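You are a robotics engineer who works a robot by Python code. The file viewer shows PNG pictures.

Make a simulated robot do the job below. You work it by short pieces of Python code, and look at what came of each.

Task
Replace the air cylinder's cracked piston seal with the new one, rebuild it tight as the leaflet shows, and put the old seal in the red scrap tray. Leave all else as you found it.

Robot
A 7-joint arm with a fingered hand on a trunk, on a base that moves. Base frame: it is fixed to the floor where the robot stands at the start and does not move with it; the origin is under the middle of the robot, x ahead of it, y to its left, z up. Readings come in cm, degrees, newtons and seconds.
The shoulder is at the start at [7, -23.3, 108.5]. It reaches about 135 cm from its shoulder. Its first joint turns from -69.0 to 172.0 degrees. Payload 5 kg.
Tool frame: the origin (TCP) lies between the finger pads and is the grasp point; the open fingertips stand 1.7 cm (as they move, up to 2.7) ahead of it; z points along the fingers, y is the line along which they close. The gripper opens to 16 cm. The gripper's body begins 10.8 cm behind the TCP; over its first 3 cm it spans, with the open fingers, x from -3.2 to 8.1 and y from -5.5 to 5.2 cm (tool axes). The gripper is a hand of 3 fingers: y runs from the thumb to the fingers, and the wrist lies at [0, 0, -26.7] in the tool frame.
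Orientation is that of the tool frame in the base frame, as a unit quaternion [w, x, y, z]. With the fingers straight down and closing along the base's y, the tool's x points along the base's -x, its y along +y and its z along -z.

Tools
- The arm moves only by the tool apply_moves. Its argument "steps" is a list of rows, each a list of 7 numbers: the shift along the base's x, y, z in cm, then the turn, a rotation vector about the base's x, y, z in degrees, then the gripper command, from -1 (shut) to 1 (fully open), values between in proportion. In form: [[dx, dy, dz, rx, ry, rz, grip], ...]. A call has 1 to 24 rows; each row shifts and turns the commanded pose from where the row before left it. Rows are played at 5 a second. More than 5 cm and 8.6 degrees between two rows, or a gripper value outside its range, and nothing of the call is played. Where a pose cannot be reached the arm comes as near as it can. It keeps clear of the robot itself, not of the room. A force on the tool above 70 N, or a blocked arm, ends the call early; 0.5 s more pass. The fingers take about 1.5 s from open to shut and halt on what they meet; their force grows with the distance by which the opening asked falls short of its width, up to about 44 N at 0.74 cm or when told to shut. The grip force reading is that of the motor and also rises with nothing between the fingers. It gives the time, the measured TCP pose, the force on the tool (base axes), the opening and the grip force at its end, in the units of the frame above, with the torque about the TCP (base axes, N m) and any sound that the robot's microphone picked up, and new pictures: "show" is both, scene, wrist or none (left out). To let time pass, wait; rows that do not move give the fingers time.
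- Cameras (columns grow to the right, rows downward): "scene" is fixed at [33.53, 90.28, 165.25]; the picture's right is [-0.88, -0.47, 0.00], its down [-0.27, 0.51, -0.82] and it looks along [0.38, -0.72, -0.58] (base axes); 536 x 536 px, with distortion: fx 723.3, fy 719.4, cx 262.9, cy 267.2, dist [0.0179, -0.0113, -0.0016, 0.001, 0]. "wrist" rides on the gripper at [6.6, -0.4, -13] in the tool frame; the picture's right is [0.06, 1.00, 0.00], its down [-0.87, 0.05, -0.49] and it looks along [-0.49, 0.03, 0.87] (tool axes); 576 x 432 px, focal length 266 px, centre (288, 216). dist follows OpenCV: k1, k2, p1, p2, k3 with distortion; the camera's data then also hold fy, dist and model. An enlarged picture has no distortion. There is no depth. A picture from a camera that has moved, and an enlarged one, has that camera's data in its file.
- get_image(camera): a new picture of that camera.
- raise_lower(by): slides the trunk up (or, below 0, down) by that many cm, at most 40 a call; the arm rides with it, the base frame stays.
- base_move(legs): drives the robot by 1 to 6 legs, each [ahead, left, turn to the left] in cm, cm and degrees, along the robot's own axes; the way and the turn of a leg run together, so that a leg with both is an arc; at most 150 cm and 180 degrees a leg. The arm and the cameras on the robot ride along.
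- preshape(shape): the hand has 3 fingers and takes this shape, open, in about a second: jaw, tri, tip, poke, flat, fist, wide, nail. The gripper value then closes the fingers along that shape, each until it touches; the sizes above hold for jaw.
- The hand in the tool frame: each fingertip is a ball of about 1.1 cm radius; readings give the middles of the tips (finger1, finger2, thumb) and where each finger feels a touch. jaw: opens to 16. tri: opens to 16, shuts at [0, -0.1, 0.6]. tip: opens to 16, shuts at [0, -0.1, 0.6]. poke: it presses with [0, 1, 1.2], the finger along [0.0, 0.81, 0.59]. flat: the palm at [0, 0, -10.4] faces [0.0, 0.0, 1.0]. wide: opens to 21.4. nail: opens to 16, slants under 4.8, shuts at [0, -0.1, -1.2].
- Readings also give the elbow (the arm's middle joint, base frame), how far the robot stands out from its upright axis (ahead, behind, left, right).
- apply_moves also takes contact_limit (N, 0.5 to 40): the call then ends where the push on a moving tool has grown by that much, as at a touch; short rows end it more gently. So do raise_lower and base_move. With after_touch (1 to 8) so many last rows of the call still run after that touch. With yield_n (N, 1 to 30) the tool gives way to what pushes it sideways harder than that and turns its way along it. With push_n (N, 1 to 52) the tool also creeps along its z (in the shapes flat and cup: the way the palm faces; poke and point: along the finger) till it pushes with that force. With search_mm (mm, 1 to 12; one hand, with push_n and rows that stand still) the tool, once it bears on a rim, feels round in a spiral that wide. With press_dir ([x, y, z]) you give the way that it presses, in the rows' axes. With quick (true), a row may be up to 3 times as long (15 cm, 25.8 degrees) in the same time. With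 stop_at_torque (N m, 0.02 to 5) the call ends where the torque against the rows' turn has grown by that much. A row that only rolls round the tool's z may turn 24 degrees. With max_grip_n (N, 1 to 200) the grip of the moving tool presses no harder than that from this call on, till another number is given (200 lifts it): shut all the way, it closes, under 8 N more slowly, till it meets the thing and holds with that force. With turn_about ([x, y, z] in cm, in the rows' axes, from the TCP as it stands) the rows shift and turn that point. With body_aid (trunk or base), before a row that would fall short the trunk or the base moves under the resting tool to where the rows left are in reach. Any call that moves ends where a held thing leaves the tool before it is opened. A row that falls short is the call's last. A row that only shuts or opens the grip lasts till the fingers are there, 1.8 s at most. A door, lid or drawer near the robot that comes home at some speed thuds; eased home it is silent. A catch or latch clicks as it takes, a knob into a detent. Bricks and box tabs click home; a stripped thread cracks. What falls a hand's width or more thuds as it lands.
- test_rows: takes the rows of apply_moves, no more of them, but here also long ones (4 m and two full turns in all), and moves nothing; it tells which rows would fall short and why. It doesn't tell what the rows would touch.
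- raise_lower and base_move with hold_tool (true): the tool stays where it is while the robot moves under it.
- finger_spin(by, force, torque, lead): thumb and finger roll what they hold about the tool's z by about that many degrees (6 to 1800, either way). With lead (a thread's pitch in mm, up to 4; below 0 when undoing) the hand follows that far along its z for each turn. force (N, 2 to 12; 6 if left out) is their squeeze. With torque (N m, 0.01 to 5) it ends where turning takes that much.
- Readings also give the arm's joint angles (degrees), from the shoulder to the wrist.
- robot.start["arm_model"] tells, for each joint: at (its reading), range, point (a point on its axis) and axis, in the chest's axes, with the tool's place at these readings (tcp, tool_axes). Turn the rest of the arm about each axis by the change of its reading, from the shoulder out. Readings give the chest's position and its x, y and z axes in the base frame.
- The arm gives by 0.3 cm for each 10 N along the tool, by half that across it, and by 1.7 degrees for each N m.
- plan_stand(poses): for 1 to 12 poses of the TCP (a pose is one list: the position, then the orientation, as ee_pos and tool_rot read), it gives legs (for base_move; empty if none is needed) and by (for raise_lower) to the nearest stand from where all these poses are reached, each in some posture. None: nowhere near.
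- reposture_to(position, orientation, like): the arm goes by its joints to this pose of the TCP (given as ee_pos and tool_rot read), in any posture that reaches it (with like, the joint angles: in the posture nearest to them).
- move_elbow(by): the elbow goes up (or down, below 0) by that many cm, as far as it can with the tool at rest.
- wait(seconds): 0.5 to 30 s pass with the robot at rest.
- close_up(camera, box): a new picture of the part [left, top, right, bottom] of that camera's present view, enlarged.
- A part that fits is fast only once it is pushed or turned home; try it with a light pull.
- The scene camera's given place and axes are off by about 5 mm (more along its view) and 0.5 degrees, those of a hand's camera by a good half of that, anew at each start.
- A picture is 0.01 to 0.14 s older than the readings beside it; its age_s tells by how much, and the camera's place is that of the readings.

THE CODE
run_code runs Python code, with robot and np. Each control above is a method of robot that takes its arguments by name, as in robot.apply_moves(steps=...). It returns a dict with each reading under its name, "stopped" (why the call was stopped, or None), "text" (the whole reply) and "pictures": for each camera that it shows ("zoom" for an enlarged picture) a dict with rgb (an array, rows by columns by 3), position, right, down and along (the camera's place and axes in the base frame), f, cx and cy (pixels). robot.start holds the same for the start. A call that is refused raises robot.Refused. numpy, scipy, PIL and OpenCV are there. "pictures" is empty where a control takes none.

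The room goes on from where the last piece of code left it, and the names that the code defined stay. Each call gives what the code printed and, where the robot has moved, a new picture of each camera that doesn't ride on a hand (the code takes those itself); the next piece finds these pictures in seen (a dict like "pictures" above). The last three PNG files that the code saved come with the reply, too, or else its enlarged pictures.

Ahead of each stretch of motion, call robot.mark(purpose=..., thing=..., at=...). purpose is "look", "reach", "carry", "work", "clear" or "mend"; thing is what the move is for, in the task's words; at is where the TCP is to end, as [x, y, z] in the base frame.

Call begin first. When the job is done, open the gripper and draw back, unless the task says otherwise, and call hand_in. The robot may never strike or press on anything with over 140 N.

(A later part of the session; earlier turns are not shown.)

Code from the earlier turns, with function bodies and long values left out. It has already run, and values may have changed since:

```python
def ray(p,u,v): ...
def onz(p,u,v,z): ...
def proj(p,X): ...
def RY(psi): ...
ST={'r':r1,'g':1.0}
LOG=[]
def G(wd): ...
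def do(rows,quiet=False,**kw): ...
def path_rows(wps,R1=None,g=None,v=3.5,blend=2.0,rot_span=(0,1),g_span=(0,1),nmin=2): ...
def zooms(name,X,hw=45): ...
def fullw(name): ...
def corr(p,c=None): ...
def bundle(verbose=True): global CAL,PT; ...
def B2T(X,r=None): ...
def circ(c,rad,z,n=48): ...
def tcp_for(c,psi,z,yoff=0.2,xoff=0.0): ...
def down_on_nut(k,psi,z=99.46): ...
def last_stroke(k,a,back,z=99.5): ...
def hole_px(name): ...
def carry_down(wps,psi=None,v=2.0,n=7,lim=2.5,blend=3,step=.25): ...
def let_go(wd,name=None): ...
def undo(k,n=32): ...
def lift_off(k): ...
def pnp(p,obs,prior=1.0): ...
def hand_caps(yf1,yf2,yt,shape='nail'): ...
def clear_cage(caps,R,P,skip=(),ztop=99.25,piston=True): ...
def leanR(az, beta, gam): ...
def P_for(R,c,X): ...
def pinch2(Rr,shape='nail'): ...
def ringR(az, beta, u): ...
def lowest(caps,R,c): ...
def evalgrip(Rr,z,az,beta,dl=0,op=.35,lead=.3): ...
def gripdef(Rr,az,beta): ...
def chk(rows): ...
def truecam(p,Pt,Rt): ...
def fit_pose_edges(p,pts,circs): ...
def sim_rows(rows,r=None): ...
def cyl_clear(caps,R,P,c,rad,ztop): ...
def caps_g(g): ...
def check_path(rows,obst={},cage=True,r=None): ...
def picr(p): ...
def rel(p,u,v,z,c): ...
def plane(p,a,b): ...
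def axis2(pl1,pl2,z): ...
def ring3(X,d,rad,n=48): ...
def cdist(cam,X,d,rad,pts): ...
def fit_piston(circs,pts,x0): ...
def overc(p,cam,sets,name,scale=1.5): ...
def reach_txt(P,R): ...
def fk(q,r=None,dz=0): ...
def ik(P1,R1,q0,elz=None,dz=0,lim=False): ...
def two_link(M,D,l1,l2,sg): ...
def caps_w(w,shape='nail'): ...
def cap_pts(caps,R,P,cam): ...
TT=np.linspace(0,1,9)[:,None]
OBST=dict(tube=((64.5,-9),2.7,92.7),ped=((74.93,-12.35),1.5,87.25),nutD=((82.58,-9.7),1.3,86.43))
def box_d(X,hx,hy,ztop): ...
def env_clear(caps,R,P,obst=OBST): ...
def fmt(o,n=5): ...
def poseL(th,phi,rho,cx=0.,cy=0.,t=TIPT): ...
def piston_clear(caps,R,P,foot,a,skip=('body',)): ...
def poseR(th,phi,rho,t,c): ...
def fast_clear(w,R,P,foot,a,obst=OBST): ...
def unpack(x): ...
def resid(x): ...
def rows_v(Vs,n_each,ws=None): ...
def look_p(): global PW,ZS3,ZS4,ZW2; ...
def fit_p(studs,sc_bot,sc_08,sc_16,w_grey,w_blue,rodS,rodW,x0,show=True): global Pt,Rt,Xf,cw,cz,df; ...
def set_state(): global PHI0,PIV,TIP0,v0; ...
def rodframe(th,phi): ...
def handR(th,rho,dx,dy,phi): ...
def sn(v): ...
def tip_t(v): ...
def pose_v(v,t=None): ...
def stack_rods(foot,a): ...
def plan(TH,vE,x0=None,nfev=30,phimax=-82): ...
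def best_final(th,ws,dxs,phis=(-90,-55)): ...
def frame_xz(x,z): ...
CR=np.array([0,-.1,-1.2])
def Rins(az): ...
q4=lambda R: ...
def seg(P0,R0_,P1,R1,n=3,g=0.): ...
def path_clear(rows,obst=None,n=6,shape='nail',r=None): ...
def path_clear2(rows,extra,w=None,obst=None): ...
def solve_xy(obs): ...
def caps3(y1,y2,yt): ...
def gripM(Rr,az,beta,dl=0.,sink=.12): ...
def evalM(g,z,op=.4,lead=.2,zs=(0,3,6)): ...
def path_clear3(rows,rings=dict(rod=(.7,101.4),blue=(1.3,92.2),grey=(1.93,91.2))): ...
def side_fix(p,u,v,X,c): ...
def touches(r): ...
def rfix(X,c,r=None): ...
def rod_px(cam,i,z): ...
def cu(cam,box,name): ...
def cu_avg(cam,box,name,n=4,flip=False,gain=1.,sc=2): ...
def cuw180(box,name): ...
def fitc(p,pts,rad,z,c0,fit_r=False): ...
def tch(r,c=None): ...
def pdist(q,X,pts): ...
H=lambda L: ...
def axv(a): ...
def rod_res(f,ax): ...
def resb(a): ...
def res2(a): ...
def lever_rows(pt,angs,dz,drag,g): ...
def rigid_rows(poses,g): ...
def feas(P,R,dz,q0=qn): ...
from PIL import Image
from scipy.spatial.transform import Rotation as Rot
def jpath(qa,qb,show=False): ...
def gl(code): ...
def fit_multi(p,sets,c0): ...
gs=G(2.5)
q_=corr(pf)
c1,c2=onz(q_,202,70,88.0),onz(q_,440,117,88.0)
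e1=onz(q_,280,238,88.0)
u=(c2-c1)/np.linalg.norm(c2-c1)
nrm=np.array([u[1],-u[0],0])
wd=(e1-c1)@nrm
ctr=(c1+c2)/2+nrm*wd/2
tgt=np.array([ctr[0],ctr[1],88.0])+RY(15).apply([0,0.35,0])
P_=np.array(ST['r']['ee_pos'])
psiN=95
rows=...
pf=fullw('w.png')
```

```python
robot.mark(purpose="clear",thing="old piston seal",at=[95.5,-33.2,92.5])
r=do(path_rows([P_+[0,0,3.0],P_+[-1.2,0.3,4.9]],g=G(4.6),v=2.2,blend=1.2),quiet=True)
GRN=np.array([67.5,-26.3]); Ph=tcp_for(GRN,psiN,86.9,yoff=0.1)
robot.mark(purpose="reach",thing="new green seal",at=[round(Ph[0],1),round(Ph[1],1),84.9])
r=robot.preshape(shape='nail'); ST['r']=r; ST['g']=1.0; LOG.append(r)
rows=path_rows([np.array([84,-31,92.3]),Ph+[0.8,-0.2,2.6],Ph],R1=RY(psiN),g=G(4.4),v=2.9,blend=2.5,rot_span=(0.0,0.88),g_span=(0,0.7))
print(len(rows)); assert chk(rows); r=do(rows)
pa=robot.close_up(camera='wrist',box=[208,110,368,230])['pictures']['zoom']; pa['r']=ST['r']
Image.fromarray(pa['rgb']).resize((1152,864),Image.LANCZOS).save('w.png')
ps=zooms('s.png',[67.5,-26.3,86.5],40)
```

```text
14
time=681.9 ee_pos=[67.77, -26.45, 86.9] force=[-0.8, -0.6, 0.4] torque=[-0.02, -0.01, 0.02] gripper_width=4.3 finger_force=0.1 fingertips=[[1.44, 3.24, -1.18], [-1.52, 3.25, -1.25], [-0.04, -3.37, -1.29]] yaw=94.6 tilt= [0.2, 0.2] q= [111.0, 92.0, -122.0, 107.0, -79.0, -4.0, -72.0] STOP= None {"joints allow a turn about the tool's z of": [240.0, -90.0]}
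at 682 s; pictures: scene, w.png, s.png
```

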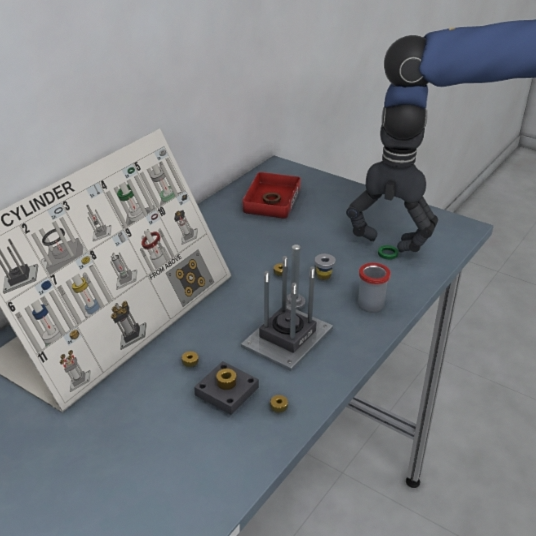

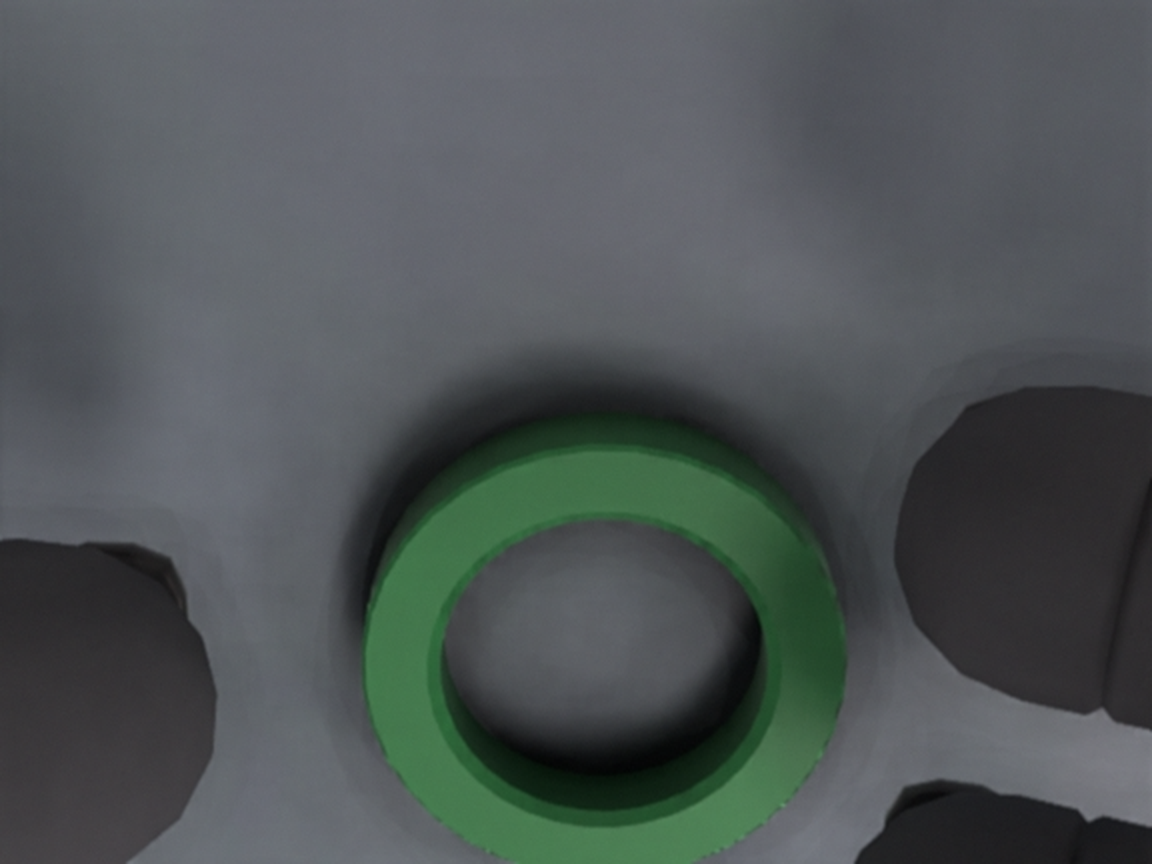

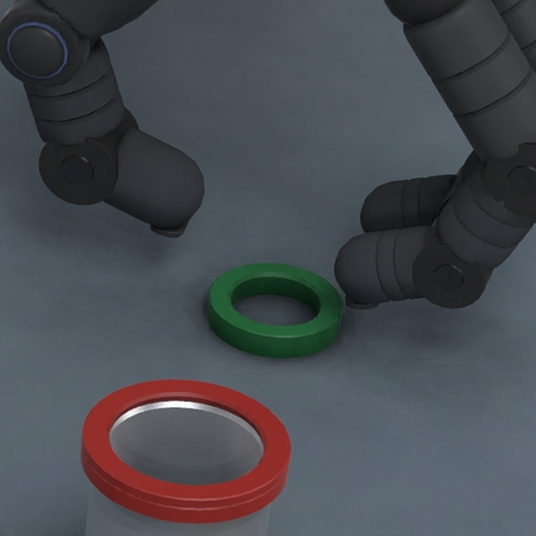

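```python
ge=H([(363,660),(847,660),(605,444),(420,803),(790,803),(500,861),(705,861),(425,515),(790,523)])
o=fitc(pa,ge,1.95,85.80,GRN,True); ct_=B2T([*o[0][:2],85.8]); print('green',np.round(o[0],3),np.round(o[1],2),np.round(ct_,2))
d=RY(psiN).apply([ct_[0]+0.03,ct_[1]-0.13,0]); print(d); assert np.linalg.norm(d)<0.8
robot.mark(purpose="reach",thing="new green seal",at=[round(67.77+d[0],1),round(-26.45+d[1],1),84.9])
g1=G(4.3)
r=do([[d[0]*0.6,d[1]*0.6,-0.7,0,0,0,ST['g']],[d[0]*0.4,d[1]*0.4,-0.6,0,0,0,ST['g']],[0,0,-0.35,0,0,0,ST['g']]]+[[0,0,-0.15,0,0,0,ST['g']]]*5,contact_limit=3.0)
pa=robot.close_up(camera='wrist',box=[208,150,368,270])['pictures']['zoom']; pa['r']=ST['r']
Image.fromarray(pa['rgb']).resize((1152,864),Image.LANCZOS).save('w.png')
```

```text
green [ 67.249 -25.762   1.956] [-0.01 -0.01  0.01 -0.02  0.01  0.01  0.01  0.02 -0.02] [-0.72  0.47  1.1 ]
[-0.39641558  0.66269892  0.        ]
time=684.1 ee_pos=[67.43, -25.74, 84.88] force=[0.6, 0.3, 0.7] torque=[0.01, 0.03, -0.01] gripper_width=4.32 finger_force=0.1 fingertips=[[1.44, 3.24, -1.18], [-1.52, 3.25, -1.25], [-0.04, -3.37, -1.29]] yaw=94.6 tilt= [-0.0, 0.2] q= [109.0, 92.0, -123.0, 108.0, -76.0, -5.0, -72.0] STOP= stopped in row 7: the force on the tool changed by as much as was asked; the commanded pose now lies on the row's line, as far along as the tool got {'touch': [[1.82, 2.69, -0.11], None, None], "joints allow a turn about the tool's z of": [240.0, -100.0], 'stopped in row 7': "the force on the tool changed by as much as was asked; the commanded pose now lies on the row's line, as far along as the tool got"}
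at 684 s; pictures: scene, w.png
```

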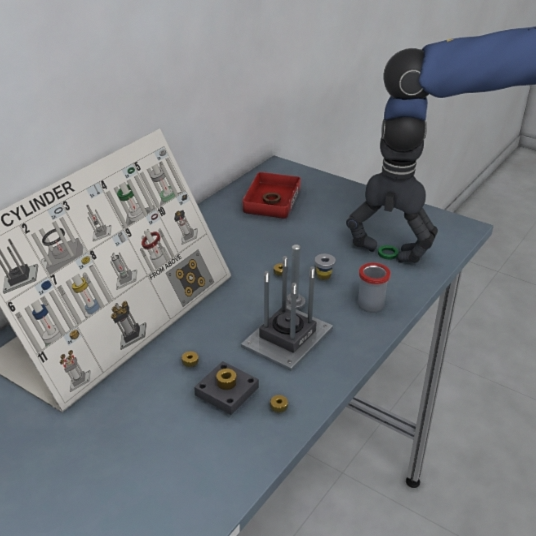

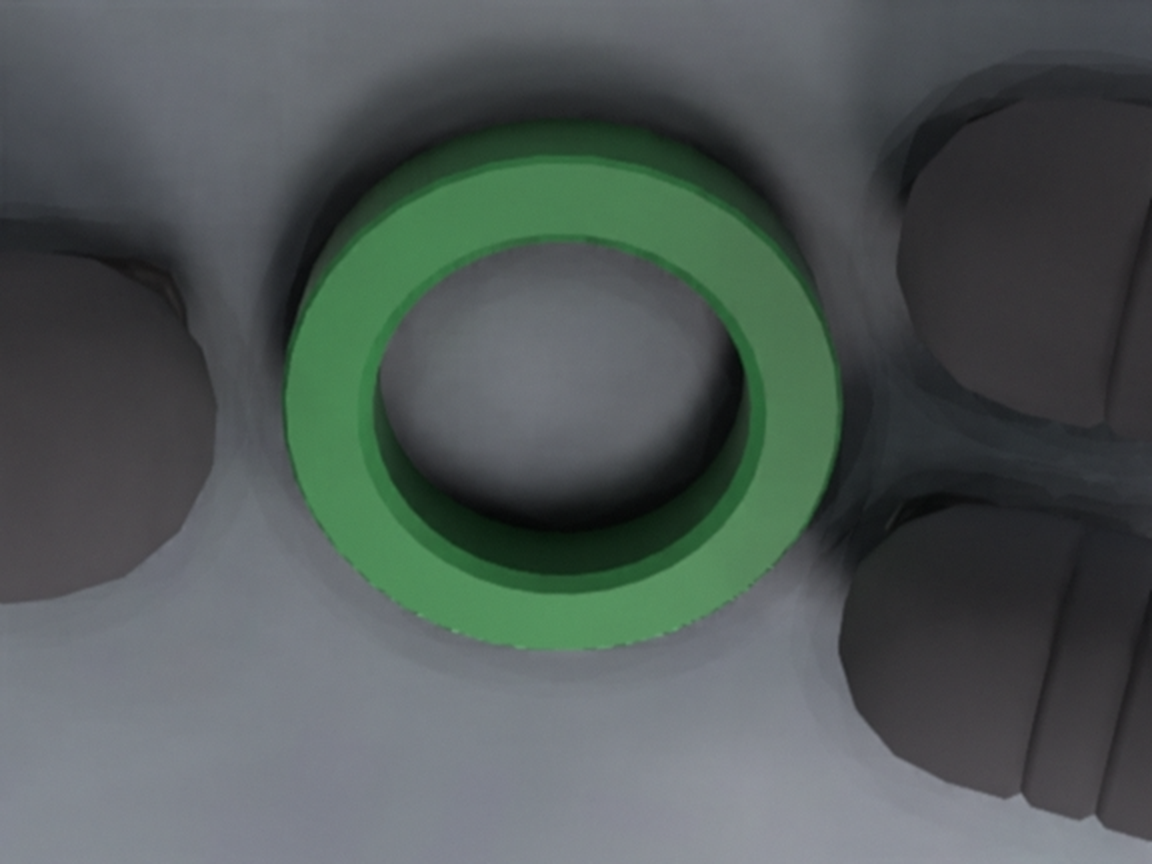

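```python
robot.mark(purpose="reach",thing="new green seal",at=[67.4,-25.7,84.8])
gn=G(2.0)
r=do([[0,0,0,0,0,0,ST['g']],[0,0,0,0,0,0,ST['g']],[0,0,0,0,0,0,gn]],push_n=3,max_grip_n=5)
robot.mark(purpose="carry",thing="new green seal",at=[75.3,-12.7,88.9])
r=do([[0,0,0.5,0,0,0,gn],[0,0,0.8,0,0,0,gn]])
pa=robot.close_up(camera='wrist',box=[208,150,368,270])['pictures']['zoom']; pa['r']=ST['r']
Image.fromarray(pa['rgb']).resize((1152,864),Image.LANCZOS).save('w.png')
ps=zooms('s.png',[67.5,-26,86.5],30)
```

```text
time=686.1 ee_pos=[67.39, -25.77, 84.84] force=[0.0, -0.4, 2.4] torque=[0.03, 0.03, 0.01] gripper_width=3.19 finger_force=5.1 fingertips=[[1.5, 2.58, -1.36], [-1.58, 2.58, -1.24], [-0.04, -2.76, -1.47]] yaw=94.6 tilt= [-0.0, 0.2] q= [108.0, 92.0, -123.0, 108.0, -76.0, -5.0, -72.0] STOP= None {'mean force': [-0.36, -0.15, 1.66], 'touch': [[1.3, 1.87, -0.76], [-1.08, 1.95, -0.68], [0.08, -1.7, -1.01]], "joints allow a turn about the tool's z of": [240.0, -100.0]}
time=687.0 ee_pos=[67.07, -25.7, 85.99] force=[-0.1, 0.3, -0.7] torque=[-0.01, 0.0, 0.0] gripper_width=2.98 finger_force=5.2 fingertips=[[1.56, 2.47, -1.21], [-1.5, 2.53, -1.2], [-0.04, -2.63, -1.39]] yaw=94.6 tilt= [0.2, 0.2] q= [109.0, 92.0, -122.0, 108.0, -78.0, -5.0, -72.0] STOP= None {'touch': [[0.89, 1.75, -0.38], [-0.97, 1.78, -0.51], [0.17, -1.81, -0.29]], "joints allow a turn about the tool's z of": [240.0, -100.0]}
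at 687 s; pictures: scene, w.png, s.png
```

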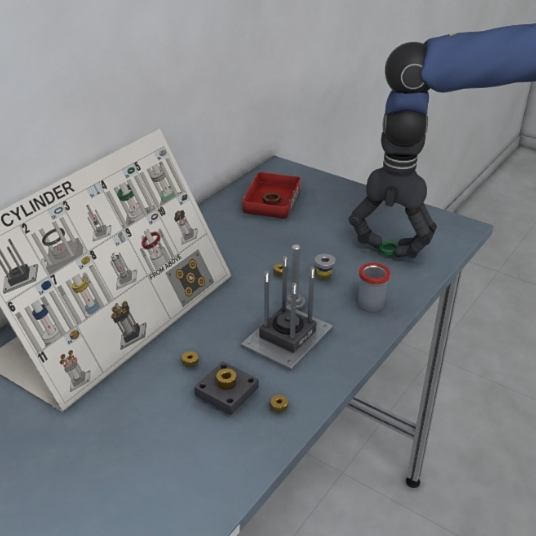

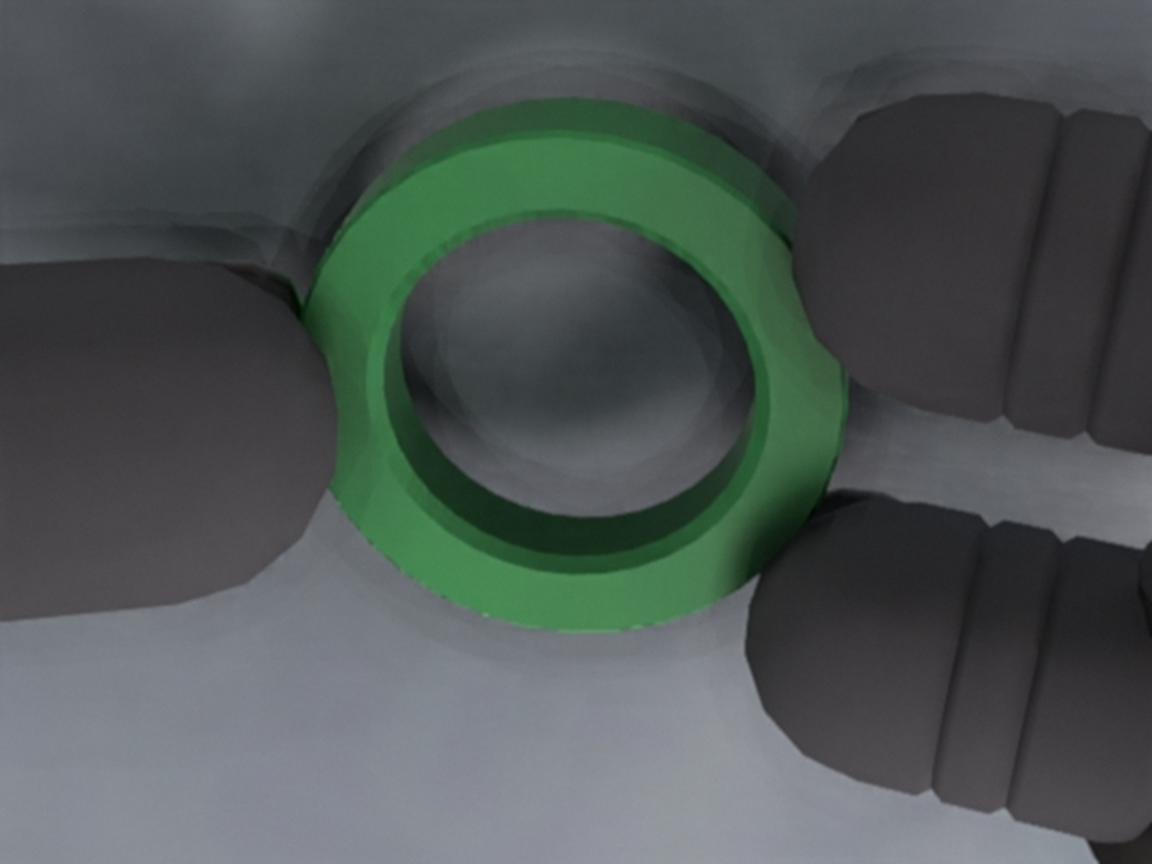

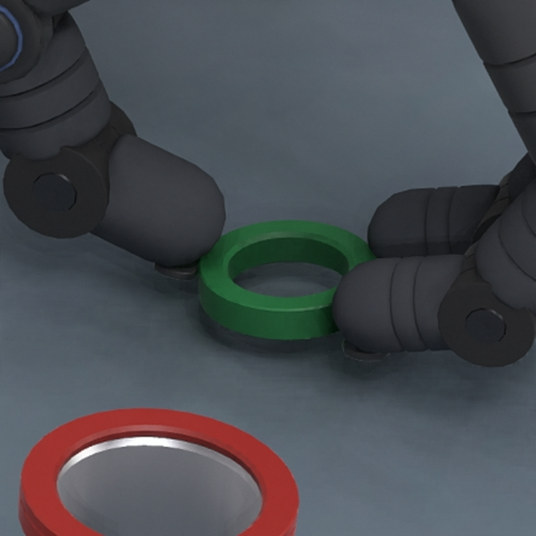

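```python
ge=H([(848,400),(575,131),(590,633),(380,548),(720,600),(340,250),(780,232),(480,614),(830,485),(430,170),(700,163)])
z0=ST['r']['ee_pos'][2]
for dz_ in (0.4,0.6,0.8,1.0):
    o=fitc(pa,ge,1.95,z0+dz_,GRN,True); print(dz_,np.round(o[0],3),np.round(o[1],2),np.round(B2T([*o[0][:2],z0+dz_]),2))
```

```text
0.4 [ 67.008 -25.598   2.   ] [-0.03  0.04  0.03 -0.07  0.05  0.02 -0.07 -0.01  0.02  0.03  0.  ] [-0.11  0.05 -0.4 ]
0.6 [ 67.024 -25.701   1.967] [-0.03  0.04  0.03 -0.07  0.05  0.01 -0.07 -0.01  0.02  0.02  0.  ] [-0.    0.04 -0.6 ]
0.8 [ 67.04  -25.805   1.935] [-0.03  0.04  0.03 -0.07  0.05  0.01 -0.07 -0.01  0.02  0.02  0.  ] [ 0.1   0.04 -0.8 ]
1.0 [ 67.056 -25.909   1.902] [-0.03  0.04  0.03 -0.07  0.05  0.01 -0.07 -0.01  0.02  0.02  0.  ] [ 0.2   0.03 -1.  ]
at 687 s; pictures: none, as the robot has not moved
```

```python
TWg=np.array([75.13,-12.68]); psiT=103
Pt_=tcp_for(TWg,psiT,90.2,yoff=0.04,xoff=0.05)
robot.mark(purpose="carry",thing="new green seal",at=[round(Pt_[0],1),round(Pt_[1],1),89.2])
P_=np.array(ST['r']['ee_pos'])
rows=path_rows([np.array([70.5,-20.5,90.6]),Pt_+[0,0,1.2],Pt_],R1=RY(psiT),g=gn,v=1.7,blend=1.5)
print(len(rows)); assert chk(rows); r=do(rows)
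pa=robot.close_up(camera='wrist',box=[208,130,368,250])['pictures']['zoom']; pa['r']=ST['r']
Image.fromarray(pa['rgb']).resize((1152,864),Image.LANCZOS).save('w.png')
ps=zooms('s.png',[75,-12,89],35)
```

```text
14
time=690.3 ee_pos=[75.4, -12.76, 90.14] force=[0.2, 0.0, -0.4] torque=[-0.04, 0.0, 0.0] gripper_width=2.91 finger_force=5.1 fingertips=[[1.56, 2.47, -1.21], [-1.5, 2.53, -1.2], [-0.04, -2.63, -1.39]] yaw=103.1 tilt= [-0.1, -0.1] q= [109.0, 78.0, -120.0, 111.0, -78.0, -0.0, -64.0] STOP= None {'touch': [[0.87, 1.8, -0.27], [-0.87, 1.73, -0.54], [0.25, -1.73, -0.31]], "joints allow a turn about the tool's z of": [230.0, -100.0]}
at 690 s; pictures: scene, w.png, s.png
```

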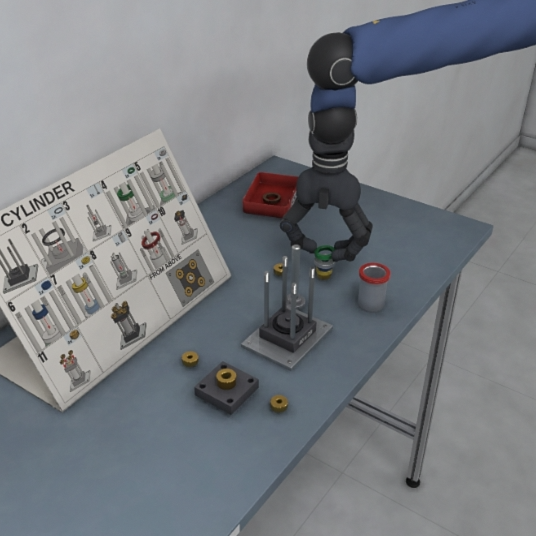

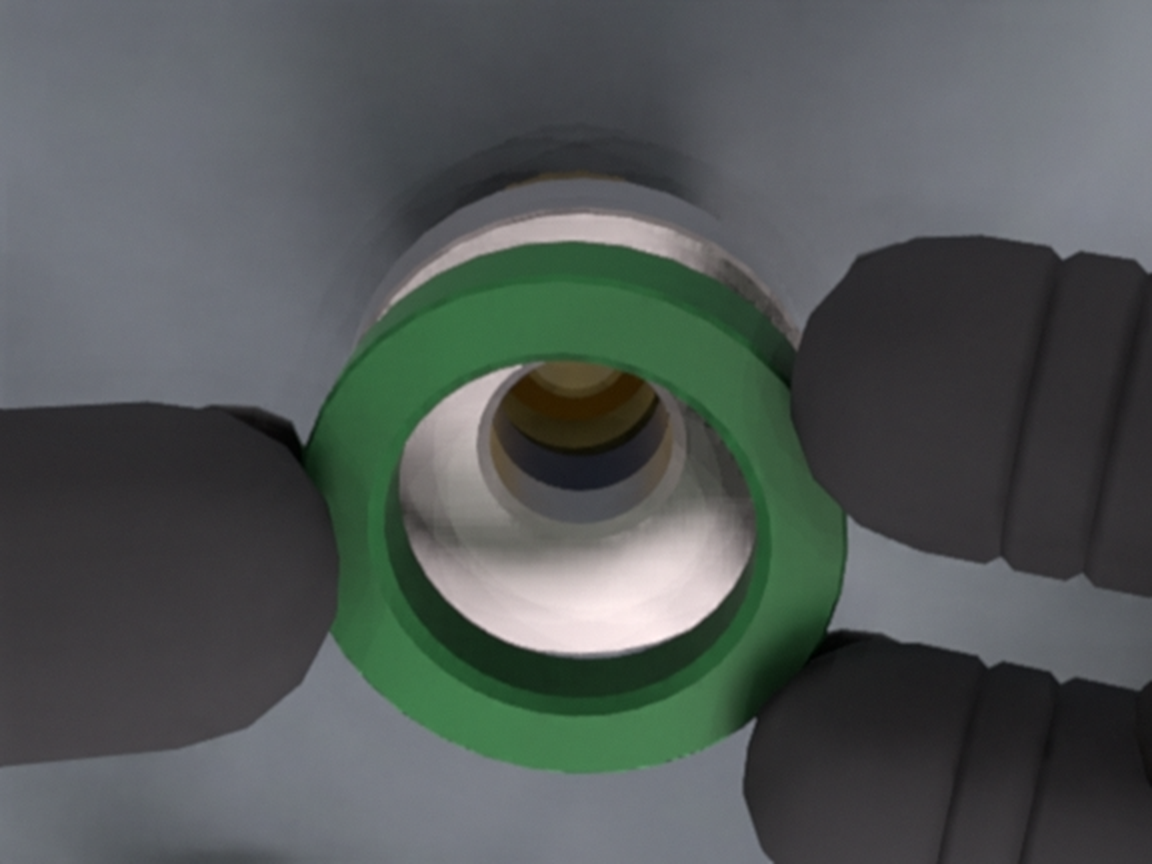

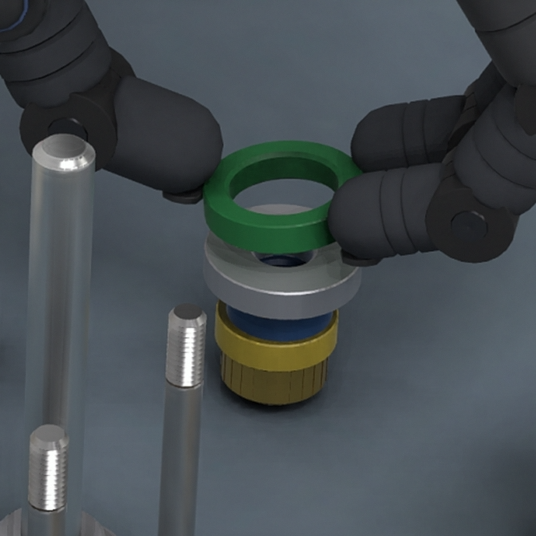

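```python
cg,res_=fit_multi(pa,[(H([(580,208),(470,232),(690,232),(400,285),(770,297)]),1.925,89.0),(H([(477,440),(688,440),(582,535)]),0.83,89.03)],TWg); print('grey',cg,res_)
z0=ST['r']['ee_pos'][2]
ge=H([(847,545),(575,276),(590,773),(380,692),(720,741),(340,392),(780,376),(480,755),(830,625),(430,315),(700,308)])
o=fitc(pa,ge,1.95,z0+0.7,TWg,True); print('green',np.round(o[0],3)); d=cg-o[0][:2]; print(d); assert np.linalg.norm(d)<0.5
robot.mark(purpose="carry",thing="new green seal",at=[round(75.4+d[0],1),round(-12.76+d[1],1),89.2])
r=do([[d[0]*0.7,d[1]*0.7,-0.35,0,0,0,gn],[d[0]*0.3,d[1]*0.3,-0.25,0,0,0,gn]]+[[0,0,-0.12,0,0,0,gn]]*4,contact_limit=1.5)
pa=robot.close_up(camera='wrist',box=[208,130,368,250])['pictures']['zoom']; pa['r']=ST['r']
Image.fromarray(pa['rgb']).resize((1152,864),Image.LANCZOS).save('w.png')
ps=zooms('s.png',[75,-12,89],35)
```

```text
grey [ 75.27505787 -12.78319693] [-0.    0.   -0.01 -0.02 -0.04 -0.01  0.01 -0.05]
green [ 75.364 -12.841   1.934]
[-0.08865119  0.05738607]
time=692.1 ee_pos=[75.34, -12.61, 89.35] force=[-0.8, 0.3, 0.8] torque=[-0.01, -0.01, 0.01] gripper_width=2.84 finger_force=4.8 fingertips=[[1.56, 2.47, -1.21], [-1.5, 2.53, -1.2], [-0.04, -2.63, -1.39]] yaw=103.1 tilt= [-0.1, -0.1] q= [108.0, 78.0, -120.0, 110.0, -77.0, -1.0, -64.0] STOP= stopped in row 6: the force on the tool changed by as much as was asked; the commanded pose now lies on the row's line, as far along as the tool got {'touch': [[0.84, 1.86, -0.35], [-0.92, 1.84, -0.31], [0.2, -1.92, -0.29]], "joints allow a turn about the tool's z of": [230.0, -100.0], 'stopped in row 6': "the force on the tool changed by as much as was asked; the commanded pose now lies on the row's line, as far along as the tool got"}
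at 692 s; pictures: scene, w.png, s.png
```

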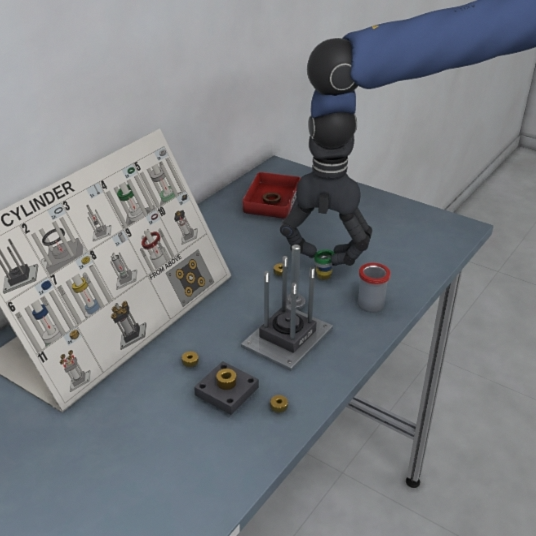

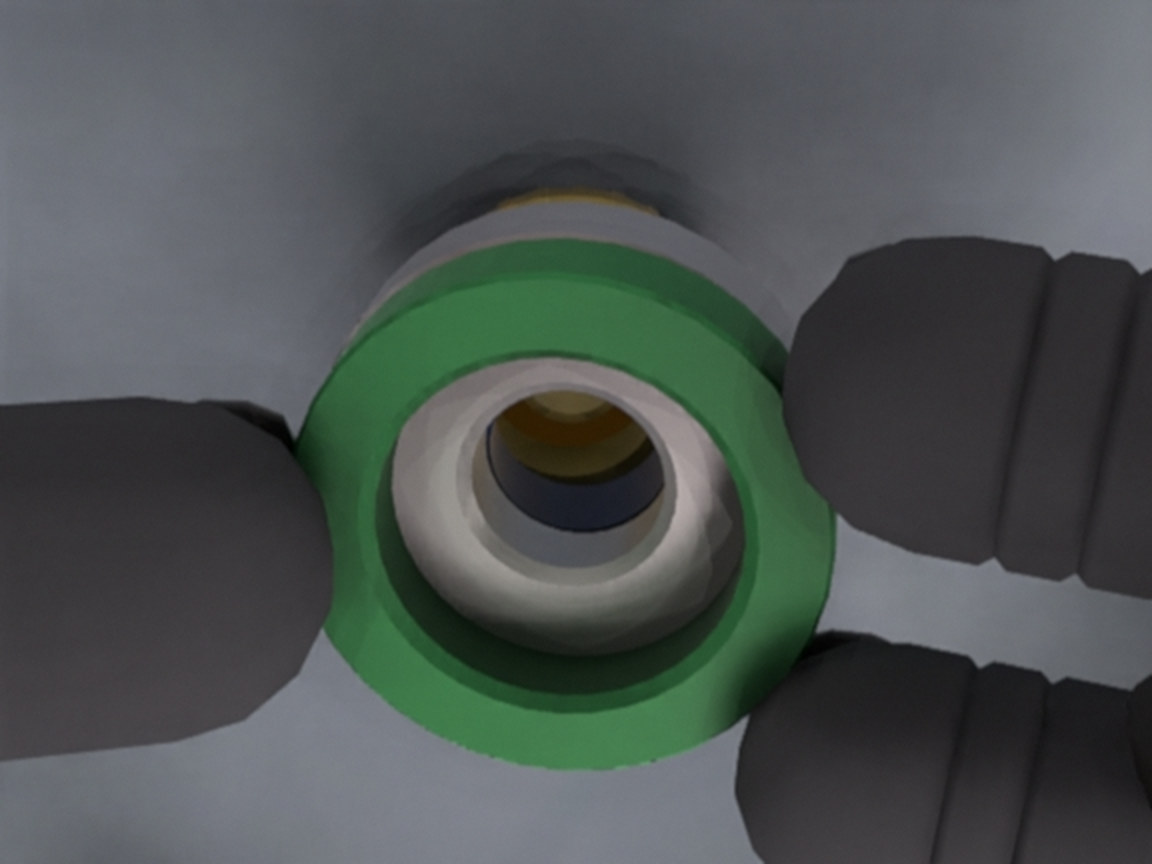

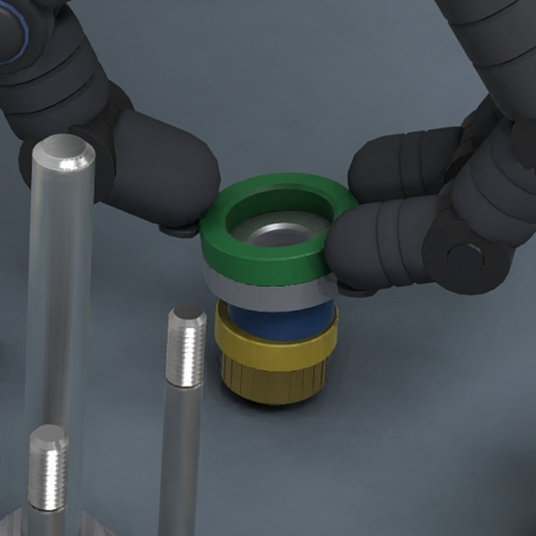

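```python
robot.mark(purpose="clear",thing="new green seal",at=[75.3,-12.7,89.5])
r=do([[0,0,0.03,0,0,0,G(3.1)],[0,0,0,0,0,0,G(3.4)],[0,0,0,0,0,0,G(3.7)],[0,0,0.03,0,0,0,G(4.0)],[0,0,0.05,0,0,0,G(4.3)]])
pa=robot.close_up(camera='wrist',box=[208,130,368,250])['pictures']['zoom']; pa['r']=ST['r']
Image.fromarray(pa['rgb']).resize((1152,864),Image.LANCZOS).save('w.png')
ps=zooms('s.png',[75,-12,89],35)
```

```text
time=694.0 ee_pos=[75.44, -12.45, 89.45] force=[-0.2, 1.1, 0.5] torque=[0.0, -0.02, 0.01] gripper_width=4.09 finger_force=0.1 fingertips=[[1.56, 3.24, -1.16], [-1.56, 3.21, -1.12], [0.05, -3.32, -1.24]] yaw=103.1 tilt= [-0.1, -0.1] q= [108.0, 78.0, -120.0, 111.0, -78.0, -1.0, -63.0] STOP= None {"joints allow a turn about the tool's z of": [230.0, -100.0]}
at 694 s; pictures: scene, w.png, s.png
```

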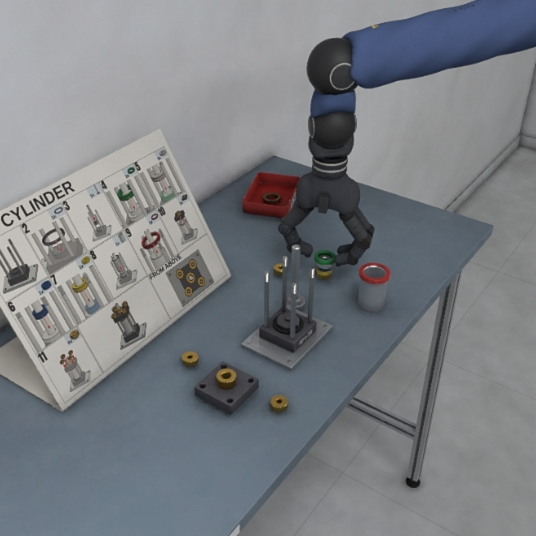

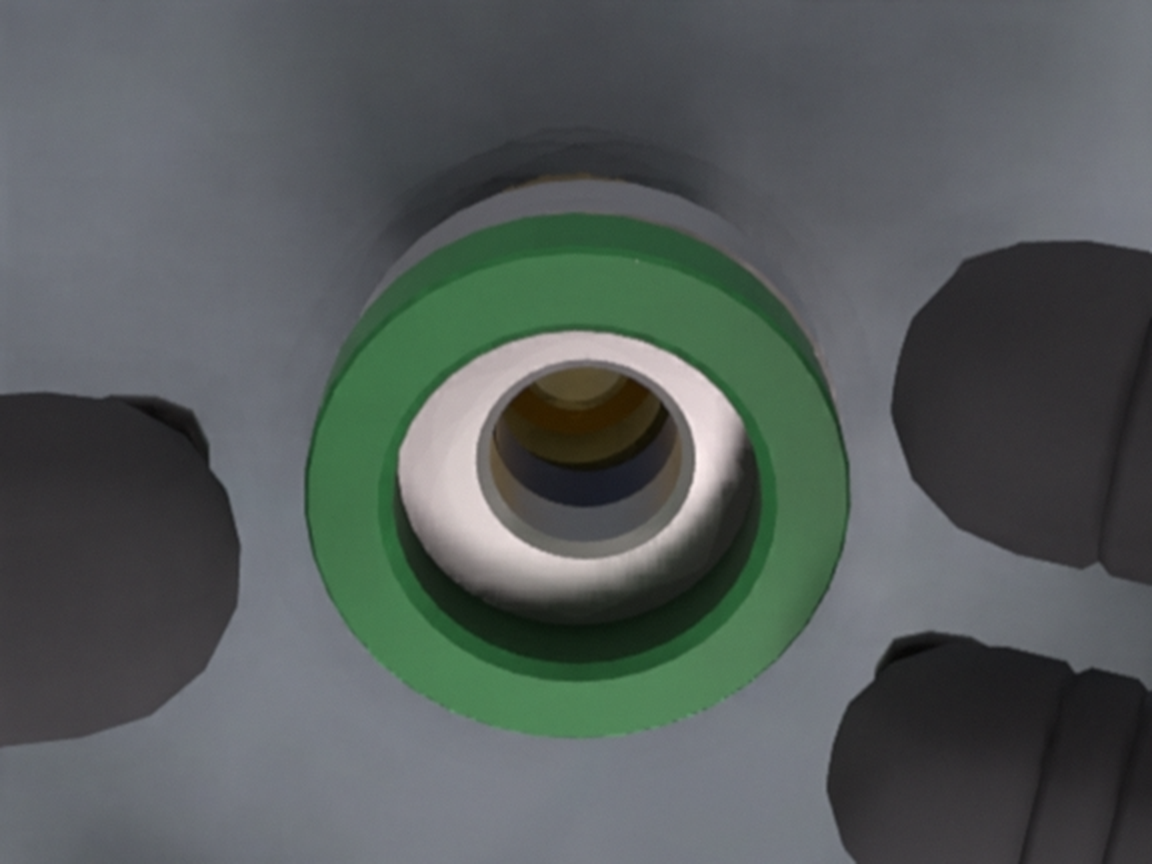

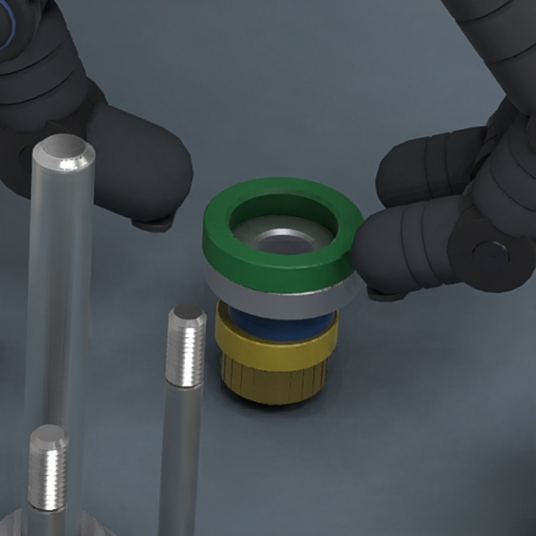

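```python
ge=H([(305,497),(851,490),(578,245),(580,739),(380,667),(780,660),(370,330),(790,333),(470,720),(690,716)])
o=fitc(pa,ge,1.95,89.80,TWg,True); print('green',np.round(o[0],3),np.round(o[1],2)); TWn=o[0][:2].copy()
for c_ in caps_w(3.0,'nail'): print(c_ if not isinstance(c_,tuple) else [np.round(x,2) if not isinstance(x,str) else x for x in c_])
print(OBST, TT)
print(np.round(Rins(112).as_matrix(),2))
```

```text
green [ 75.17  -12.631   1.978] [-0.01 -0.01 -0.   -0.    0.01  0.01  0.01  0.   -0.   -0.01]
[array([ 1.5 ,  2.56, -1.15]), array([ 1.5 ,  5.15, -2.22]), np.float64(0.97), 'f1d']
[array([ 1.5 ,  5.15, -2.22]), array([ 1.5 ,  6.87, -6.05]), np.float64(1.1), 'f1m']
[array([ 1.5 ,  6.87, -6.05]), array([  1.5,   3.7, -10.9]), np.float64(1.3), 'f1p']
[array([ 1.1 ,  5.15, -2.22]), array([ 1.9 ,  5.15, -2.22]), np.float64(0.98), 'f1K']
[array([ 1.05,  2.  , -0.14]), array([ 1.95,  2.  , -0.14]), np.float64(0.06), 'f1n']
[array([-1.5 ,  2.56, -1.15]), array([-1.5 ,  5.15, -2.22]), np.float64(0.97), 'f2d']
[array([-1.5 ,  5.15, -2.22]), array([-1.5 ,  6.87, -6.05]), np.float64(1.1), 'f2m']
[array([-1.5 ,  6.87, -6.05]), array([ -1.5,   3.7, -10.9]), np.float64(1.3), 'f2p']
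[array([-1.9 ,  5.15, -2.22]), array([-1.1 ,  5.15, -2.22]), np.float64(0.98), 'f2K']
[array([-1.95,  2.  , -0.14]), array([-1.05,  2.  , -0.14]), np.float64(0.06), 'f2n']
[array([ 0. , -2.7, -1.3]), array([ 0.  , -5.45, -2.05]), np.float64(1.12), 'td']
[array([ 0.  , -5.45, -2.05]), array([ 0.  , -7.2 , -5.98]), np.float64(1.2), 'tm']
[array([ 0.  , -7.2 , -5.98]), array([  0.,  -4., -11.]), np.float64(1.5), 'tp']
[array([-0.45, -5.45, -2.05]), array([ 0.45, -5.45, -2.05]), np.float64(1.15), 'tK']
[array([-0.5 , -2.09, -0.2 ]), array([ 0.5 , -2.09, -0.2 ]), np.float64(0.06), 'tn']
[array([-0.6 , -7.2 , -5.98]), array([ 0.6 , -7.2 , -5.98]), np.float64(1.45), 'tP']
[array([  0. ,  -2.6, -14.2]), array([  0. ,   2.6, -14.2]), np.float64(3.1), 'body']
[array([ -2.6,  -1. , -12.3]), array([ -2.6,  -1. , -15. ]), np.float64(0.9), 'box']
[array([  6.8,  -0.4, -13.5]), array([  6.8,  -0.4, -14.5]), np.float64(1.8), 'cam']
[array([  0.,   0., -17.]), array([  0.,   0., -27.]), np.float64(4.0), 'wrist']
{'tube': ((63.95, -8.7), 2.75, 92.7), 'ped': ((74.93, -12.35), 1.5, 87.25), 'nutD': ((82.58, -9.7), 1.3, 86.43)} [[0.   ]
 [0.125]
 [0.25 ]
 [0.375]
 [0.5  ]
 [0.625]
 [0.75 ]
 [0.875]
 [1.   ]]
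[[ 0.   -0.93 -0.37]
 [ 0.   -0.37  0.93]
 [-1.    0.   -0.  ]]
at 694 s; pictures: none, as the robot has not moved
```

```python
SP=np.array([76.55,-2.85])
def OB(ztw,rtw=1.97,tube=True):
    o={'ped':((75.2,-12.65),rtw,ztw),'nutD':((82.6,-9.75),1.3,86.43)}
    if tube: o['tube']=((63.95,-8.7),2.75,92.7)
    return o
def pathmin(rows,obst,shape='nail',extra=None,n=6):
    r0=ST['r']; P=np.array(r0['ee_pos'],float); w=r0['tool_rot']; R=Rot.from_quat([w[1],w[2],w[3],w[0]])
    best={}
    for i,row in enumerate(rows):
        for s in (0.5,1.0):
            Pi=P+np.array(row[:3])*s; Ri=Rot.from_rotvec(np.radians(np.array(row[3:6]))*s)*R
            cp=caps_w(row[6]*8+8,shape)
            o=env_clear(cp,Ri,Pi,obst)
            for k,v in o.items():
                val=v[0] if isinstance(v,tuple) else v
                if k not in best or val<best[k][0]: best[k]=(val,i,v)
        P=P+np.array(row[:3]); R=Rot.from_rotvec(np.radians(row[3:6]))*R
    return ' '.join('%s=%.2f@%d%s'%(k,v[0],v[1],('('+str(v[2][1])+')') if isinstance(v[2],tuple) else '') for k,v in sorted(best.items(),key=lambda kv:kv[1][0])[:n])
o=env_clear(caps_w(3.0,'nail'),Rins(112),np.array([76,-1.7,95.2]),OB(89.9)); print(type(o), list(o.items())[:3] if isinstance(o,dict) else o[:3])
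for az in (105,110,115,120):
    Rr_=Rins(az); P=P_for(Rr_,CR,np.array([*SP,95.3])); print(az,np.round(P,2),fmt(env_clear(caps_w(3.0,'nail'),Rr_,P,OB(89.9))))
```

```text
<class 'dict'> [('A', (np.float64(7.057408703335913), 'f1n')), ('B', (np.float64(11.622711003036967), 'f1n')), ('C', (np.float64(9.133783127050414), 'td'))]
105 [76.14 -1.72 95.3 ] ped:cam=1.45 table:cam=1.67 nutD:cam=2.92 tube:f1p=3.23 D:tn=4.83
110 [76.05 -1.76 95.3 ] table:cam=1.67 nutD:cam=2.28 ped:cam=2.30 tube:f1p=3.85 D:tn=4.64
115 [75.95 -1.8  95.3 ] table:cam=1.67 nutD:cam=1.73 ped:f1p=2.60 D:tn=4.46 tube:f1p=4.51
120 [75.86 -1.86 95.3 ] nutD:cam=1.31 table:cam=1.67 ped:f1p=2.60 D:tn=4.29 tube:f1m=5.00
at 694 s; pictures: none, as the robot has not moved
```

```python
Rp=Rins(110); Pg=P_for(Rp,CR,np.array([*SP,95.3])); Ppre=Pg-3.0*Rp.as_matrix()[:,2]
P_=np.array(ST['r']['ee_pos'])
rows=path_rows([P_+[0.1,0.1,4.5],np.array([77.4,-8.5,97.6]),Ppre],R1=Rp,g=G(3.2),v=1.6,blend=2.0,rot_span=(0.12,0.97),g_span=(0.3,0.7))
A=np.array(rows); print(len(rows),np.linalg.norm(A[:,3:6],axis=1).max())
print(pathmin(rows,OB(89.95)))
print(robot.test_rows(steps=rows)['text'][:300])
```

```text
17 8.115113442833707
ped=0.50@0(f1n) table=1.67@16(cam) tube=2.46@0(f2m) nutD=4.06@0(td) D=7.63@16(tn) plate=8.87@16(f1n)
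every row is in reach
fingertips at the last pose, as now bent (base frame): [[74.3, -6.9, 93.8], [74.3, -6.9, 96.8], [80.5, -4.8, 95.3]]
at 694 s; pictures: scene
```

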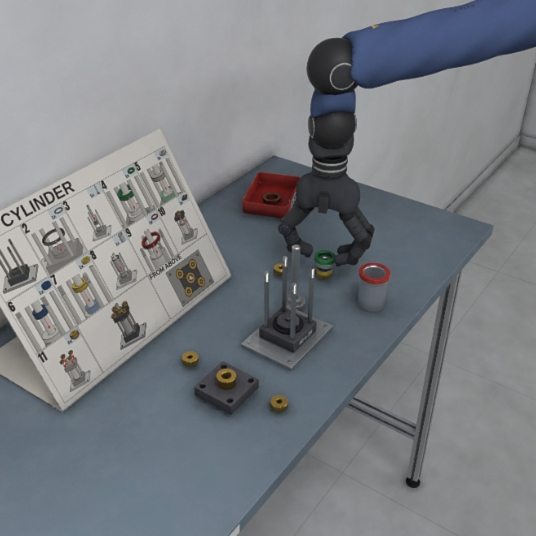

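```python
def pathmin(rows,obst,shape='nail',n=6,skip=0,r0=None):
    r0=r0 or ST['r']; P=np.array(r0['ee_pos'],float); w=r0['tool_rot']; R=Rot.from_quat([w[1],w[2],w[3],w[0]])
    best={}
    for i,row in enumerate(rows):
        if i>=skip:
          for s in (0.5,1.0):
            Pi=P+np.array(row[:3])*s; Ri=Rot.from_rotvec(np.radians(np.array(row[3:6]))*s)*R
            for k,v in env_clear(caps_w(row[6]*8+8,shape),Ri,Pi,obst).items():
                if k not in best or v[0]<best[k][0]: best[k]=(v[0],i,v[1])
        P=P+np.array(row[:3]); R=Rot.from_rotvec(np.radians(row[3:6]))*R
    return ' '.join('%s=%.2f@%d(%s)'%(k,*v) for k,v in sorted(best.items(),key=lambda kv:kv[1][0])[:n])
ob=OB(89.95); ob['rod']=((*SP,),0.7,97.6)
print(pathmin(rows,ob,skip=4))
robot.mark(purpose="reach",thing="piston",at=[round(x,1) for x in Pg])
r=do(rows)
pf=cu_avg('wrist',[168,130,408,310],'w.png',n=2,flip=True)
ps=zooms('s.png',[77,-6,92],70)
```

```text
table=1.67@16(cam) rod=2.13@16(tn) ped=2.36@4(f1n) tube=3.50@4(f2K) nutD=4.64@16(cam) D=7.63@16(tn)
time=697.8 ee_pos=[76.98, -4.74, 95.51] force=[0.1, -0.4, 0.2] torque=[-0.02, 0.0, 0.0] gripper_width=3.22 finger_force=0.2 fingertips=[[1.5, 2.59, -1.21], [-1.45, 2.69, -1.26], [0.02, -2.8, -1.39]] yaw=110.3 tilt= [-19.8, 53.7] q= [94.0, 64.0, -136.0, 73.0, -52.0, 103.0, -94.0] STOP= None {"joints allow a turn about the tool's z of": [280.0, -210.0]}
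at 698 s; pictures: scene, w.png, s.png
```

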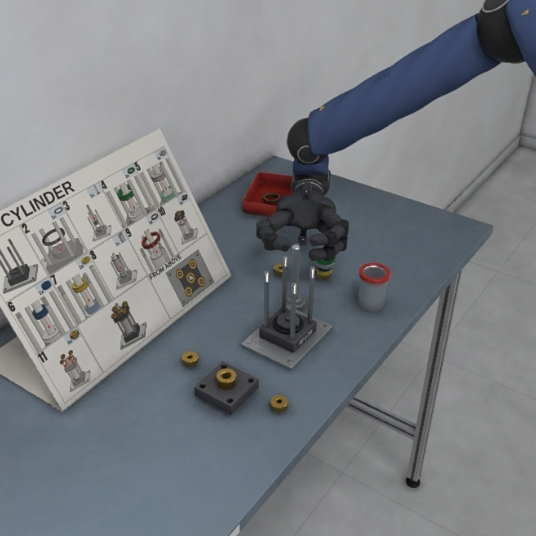

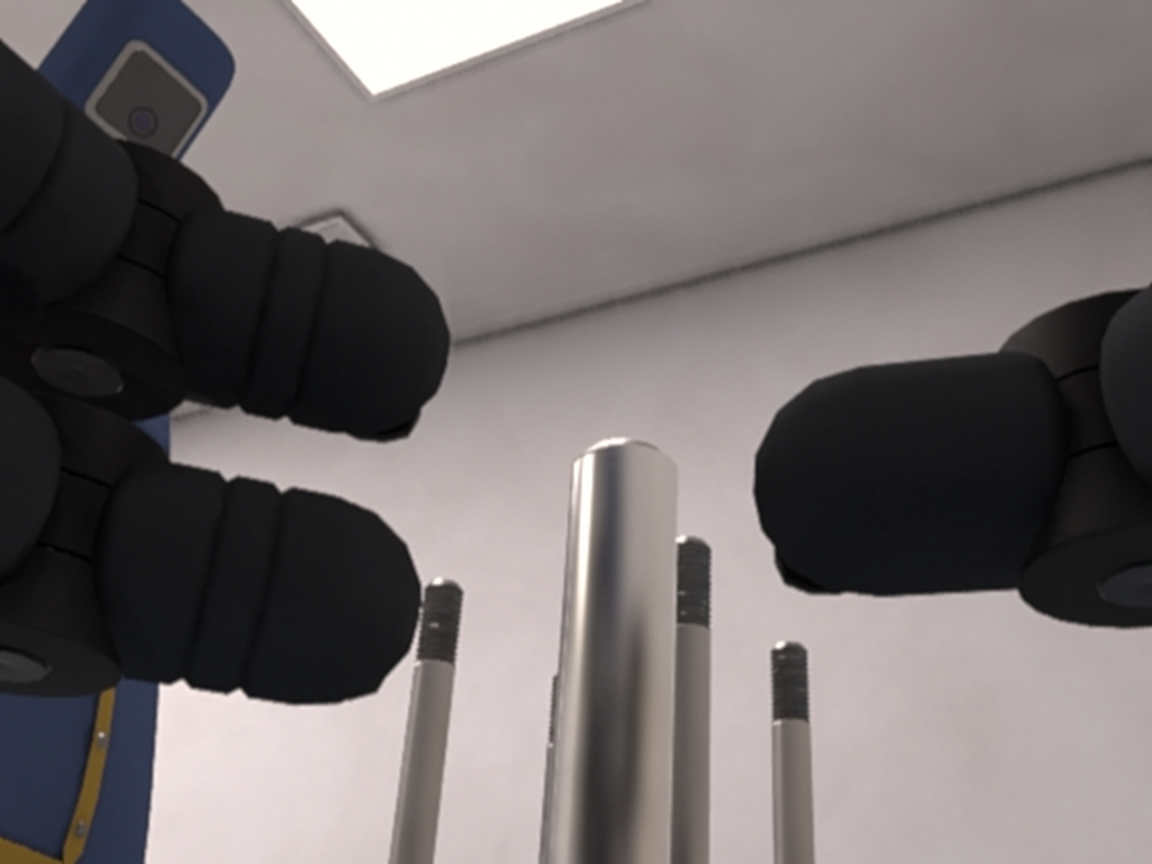

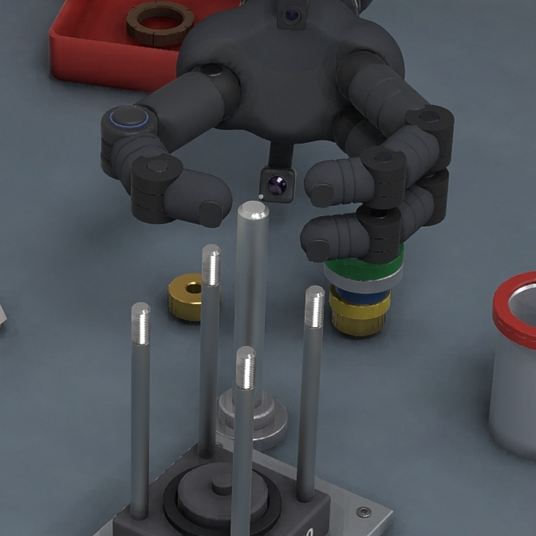

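```python
from scipy.optimize import least_squares
def HF(L): return H([(1151-u,863-v) for u,v in L])
def rod_fit(p,L,Rr_,rad,c0):
    q=corr(p); o_=np.array(q['position'],float)
    def f_(c):
        out=[]
        for pts,sg in ((L,1),(Rr_,-1)):
            for u,v in pts:
                d=ray(q,u,v); d=d[1] if isinstance(d,tuple) else d
                d2=np.array(d[:2])/np.linalg.norm(d[:2]); w=c-o_[:2]
                out.append((d2[1]*w[0]-d2[0]*w[1])*sg-rad)
        return out
    o=least_squares(f_,np.array(c0,float)); return o.x,np.round(o.fun,3)
if 'r' not in pf: pf['r']=ST['r']
c,res_=rod_fit(pf,HF([(570,500),(565,600),(559,720),(554,850)]),HF([(677,500),(675,600),(673,720),(671,850)]),0.7,SP)
print(c,res_,'tool',np.round(B2T([*c,95.3]),2),' SP in tool',np.round(B2T([*SP,95.3]),2))
print('tip px pred',[ (1151-2*x[0],863-2*x[1]) for x in proj(corr(pf),[[*c,97.6],[*c,97.4]])])
```

```text
[76.28064695 -2.20701972] [ 0.037  0.016 -0.008 -0.048 -0.004 -0.005 -0.     0.006] tool [ 0.23 -0.22  2.62]  SP in tool [ 0.22 -0.25  1.92]
tip px pred [(np.float64(626.9806183855037), np.float64(465.8515469513839)), (np.float64(626.4318918266316), np.float64(478.71506950392904))]
at 698 s; pictures: none, as the robot has not moved
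```

```python
ps=zooms('s0.png',[76.5,-2.8,91],48)
im=Image.fromarray(ps['rgb']).resize((1072,1072),Image.LANCZOS)
from PIL import ImageDraw
dr=ImageDraw.Draw(im)
for rad,z in ((1.925,85.83),(1.3,86.63),(0.7,97.45)):
    for u,v in proj(ps,circ(SP,rad,z,24)): dr.ellipse([2*u-1,2*v-1,2*u+2,2*v+2],fill=(255,0,0))
for rad,z in ((1.95,89.83),):
    for u,v in proj(ps,circ(TWn,rad,z,24)): dr.ellipse([2*u-1,2*v-1,2*u+2,2*v+2],fill=(255,0,0))
for k in 'ABCD':
    u,v=proj(ps,[*PT[k][:2],99.0])[0]; dr.ellipse([2*u-2,2*v-2,2*u+3,2*v+3],fill=(0,255,255))
im.save('s.png')
import os; os.remove('s0.png')
```

```text
at 698 s; pictures: s.png
```

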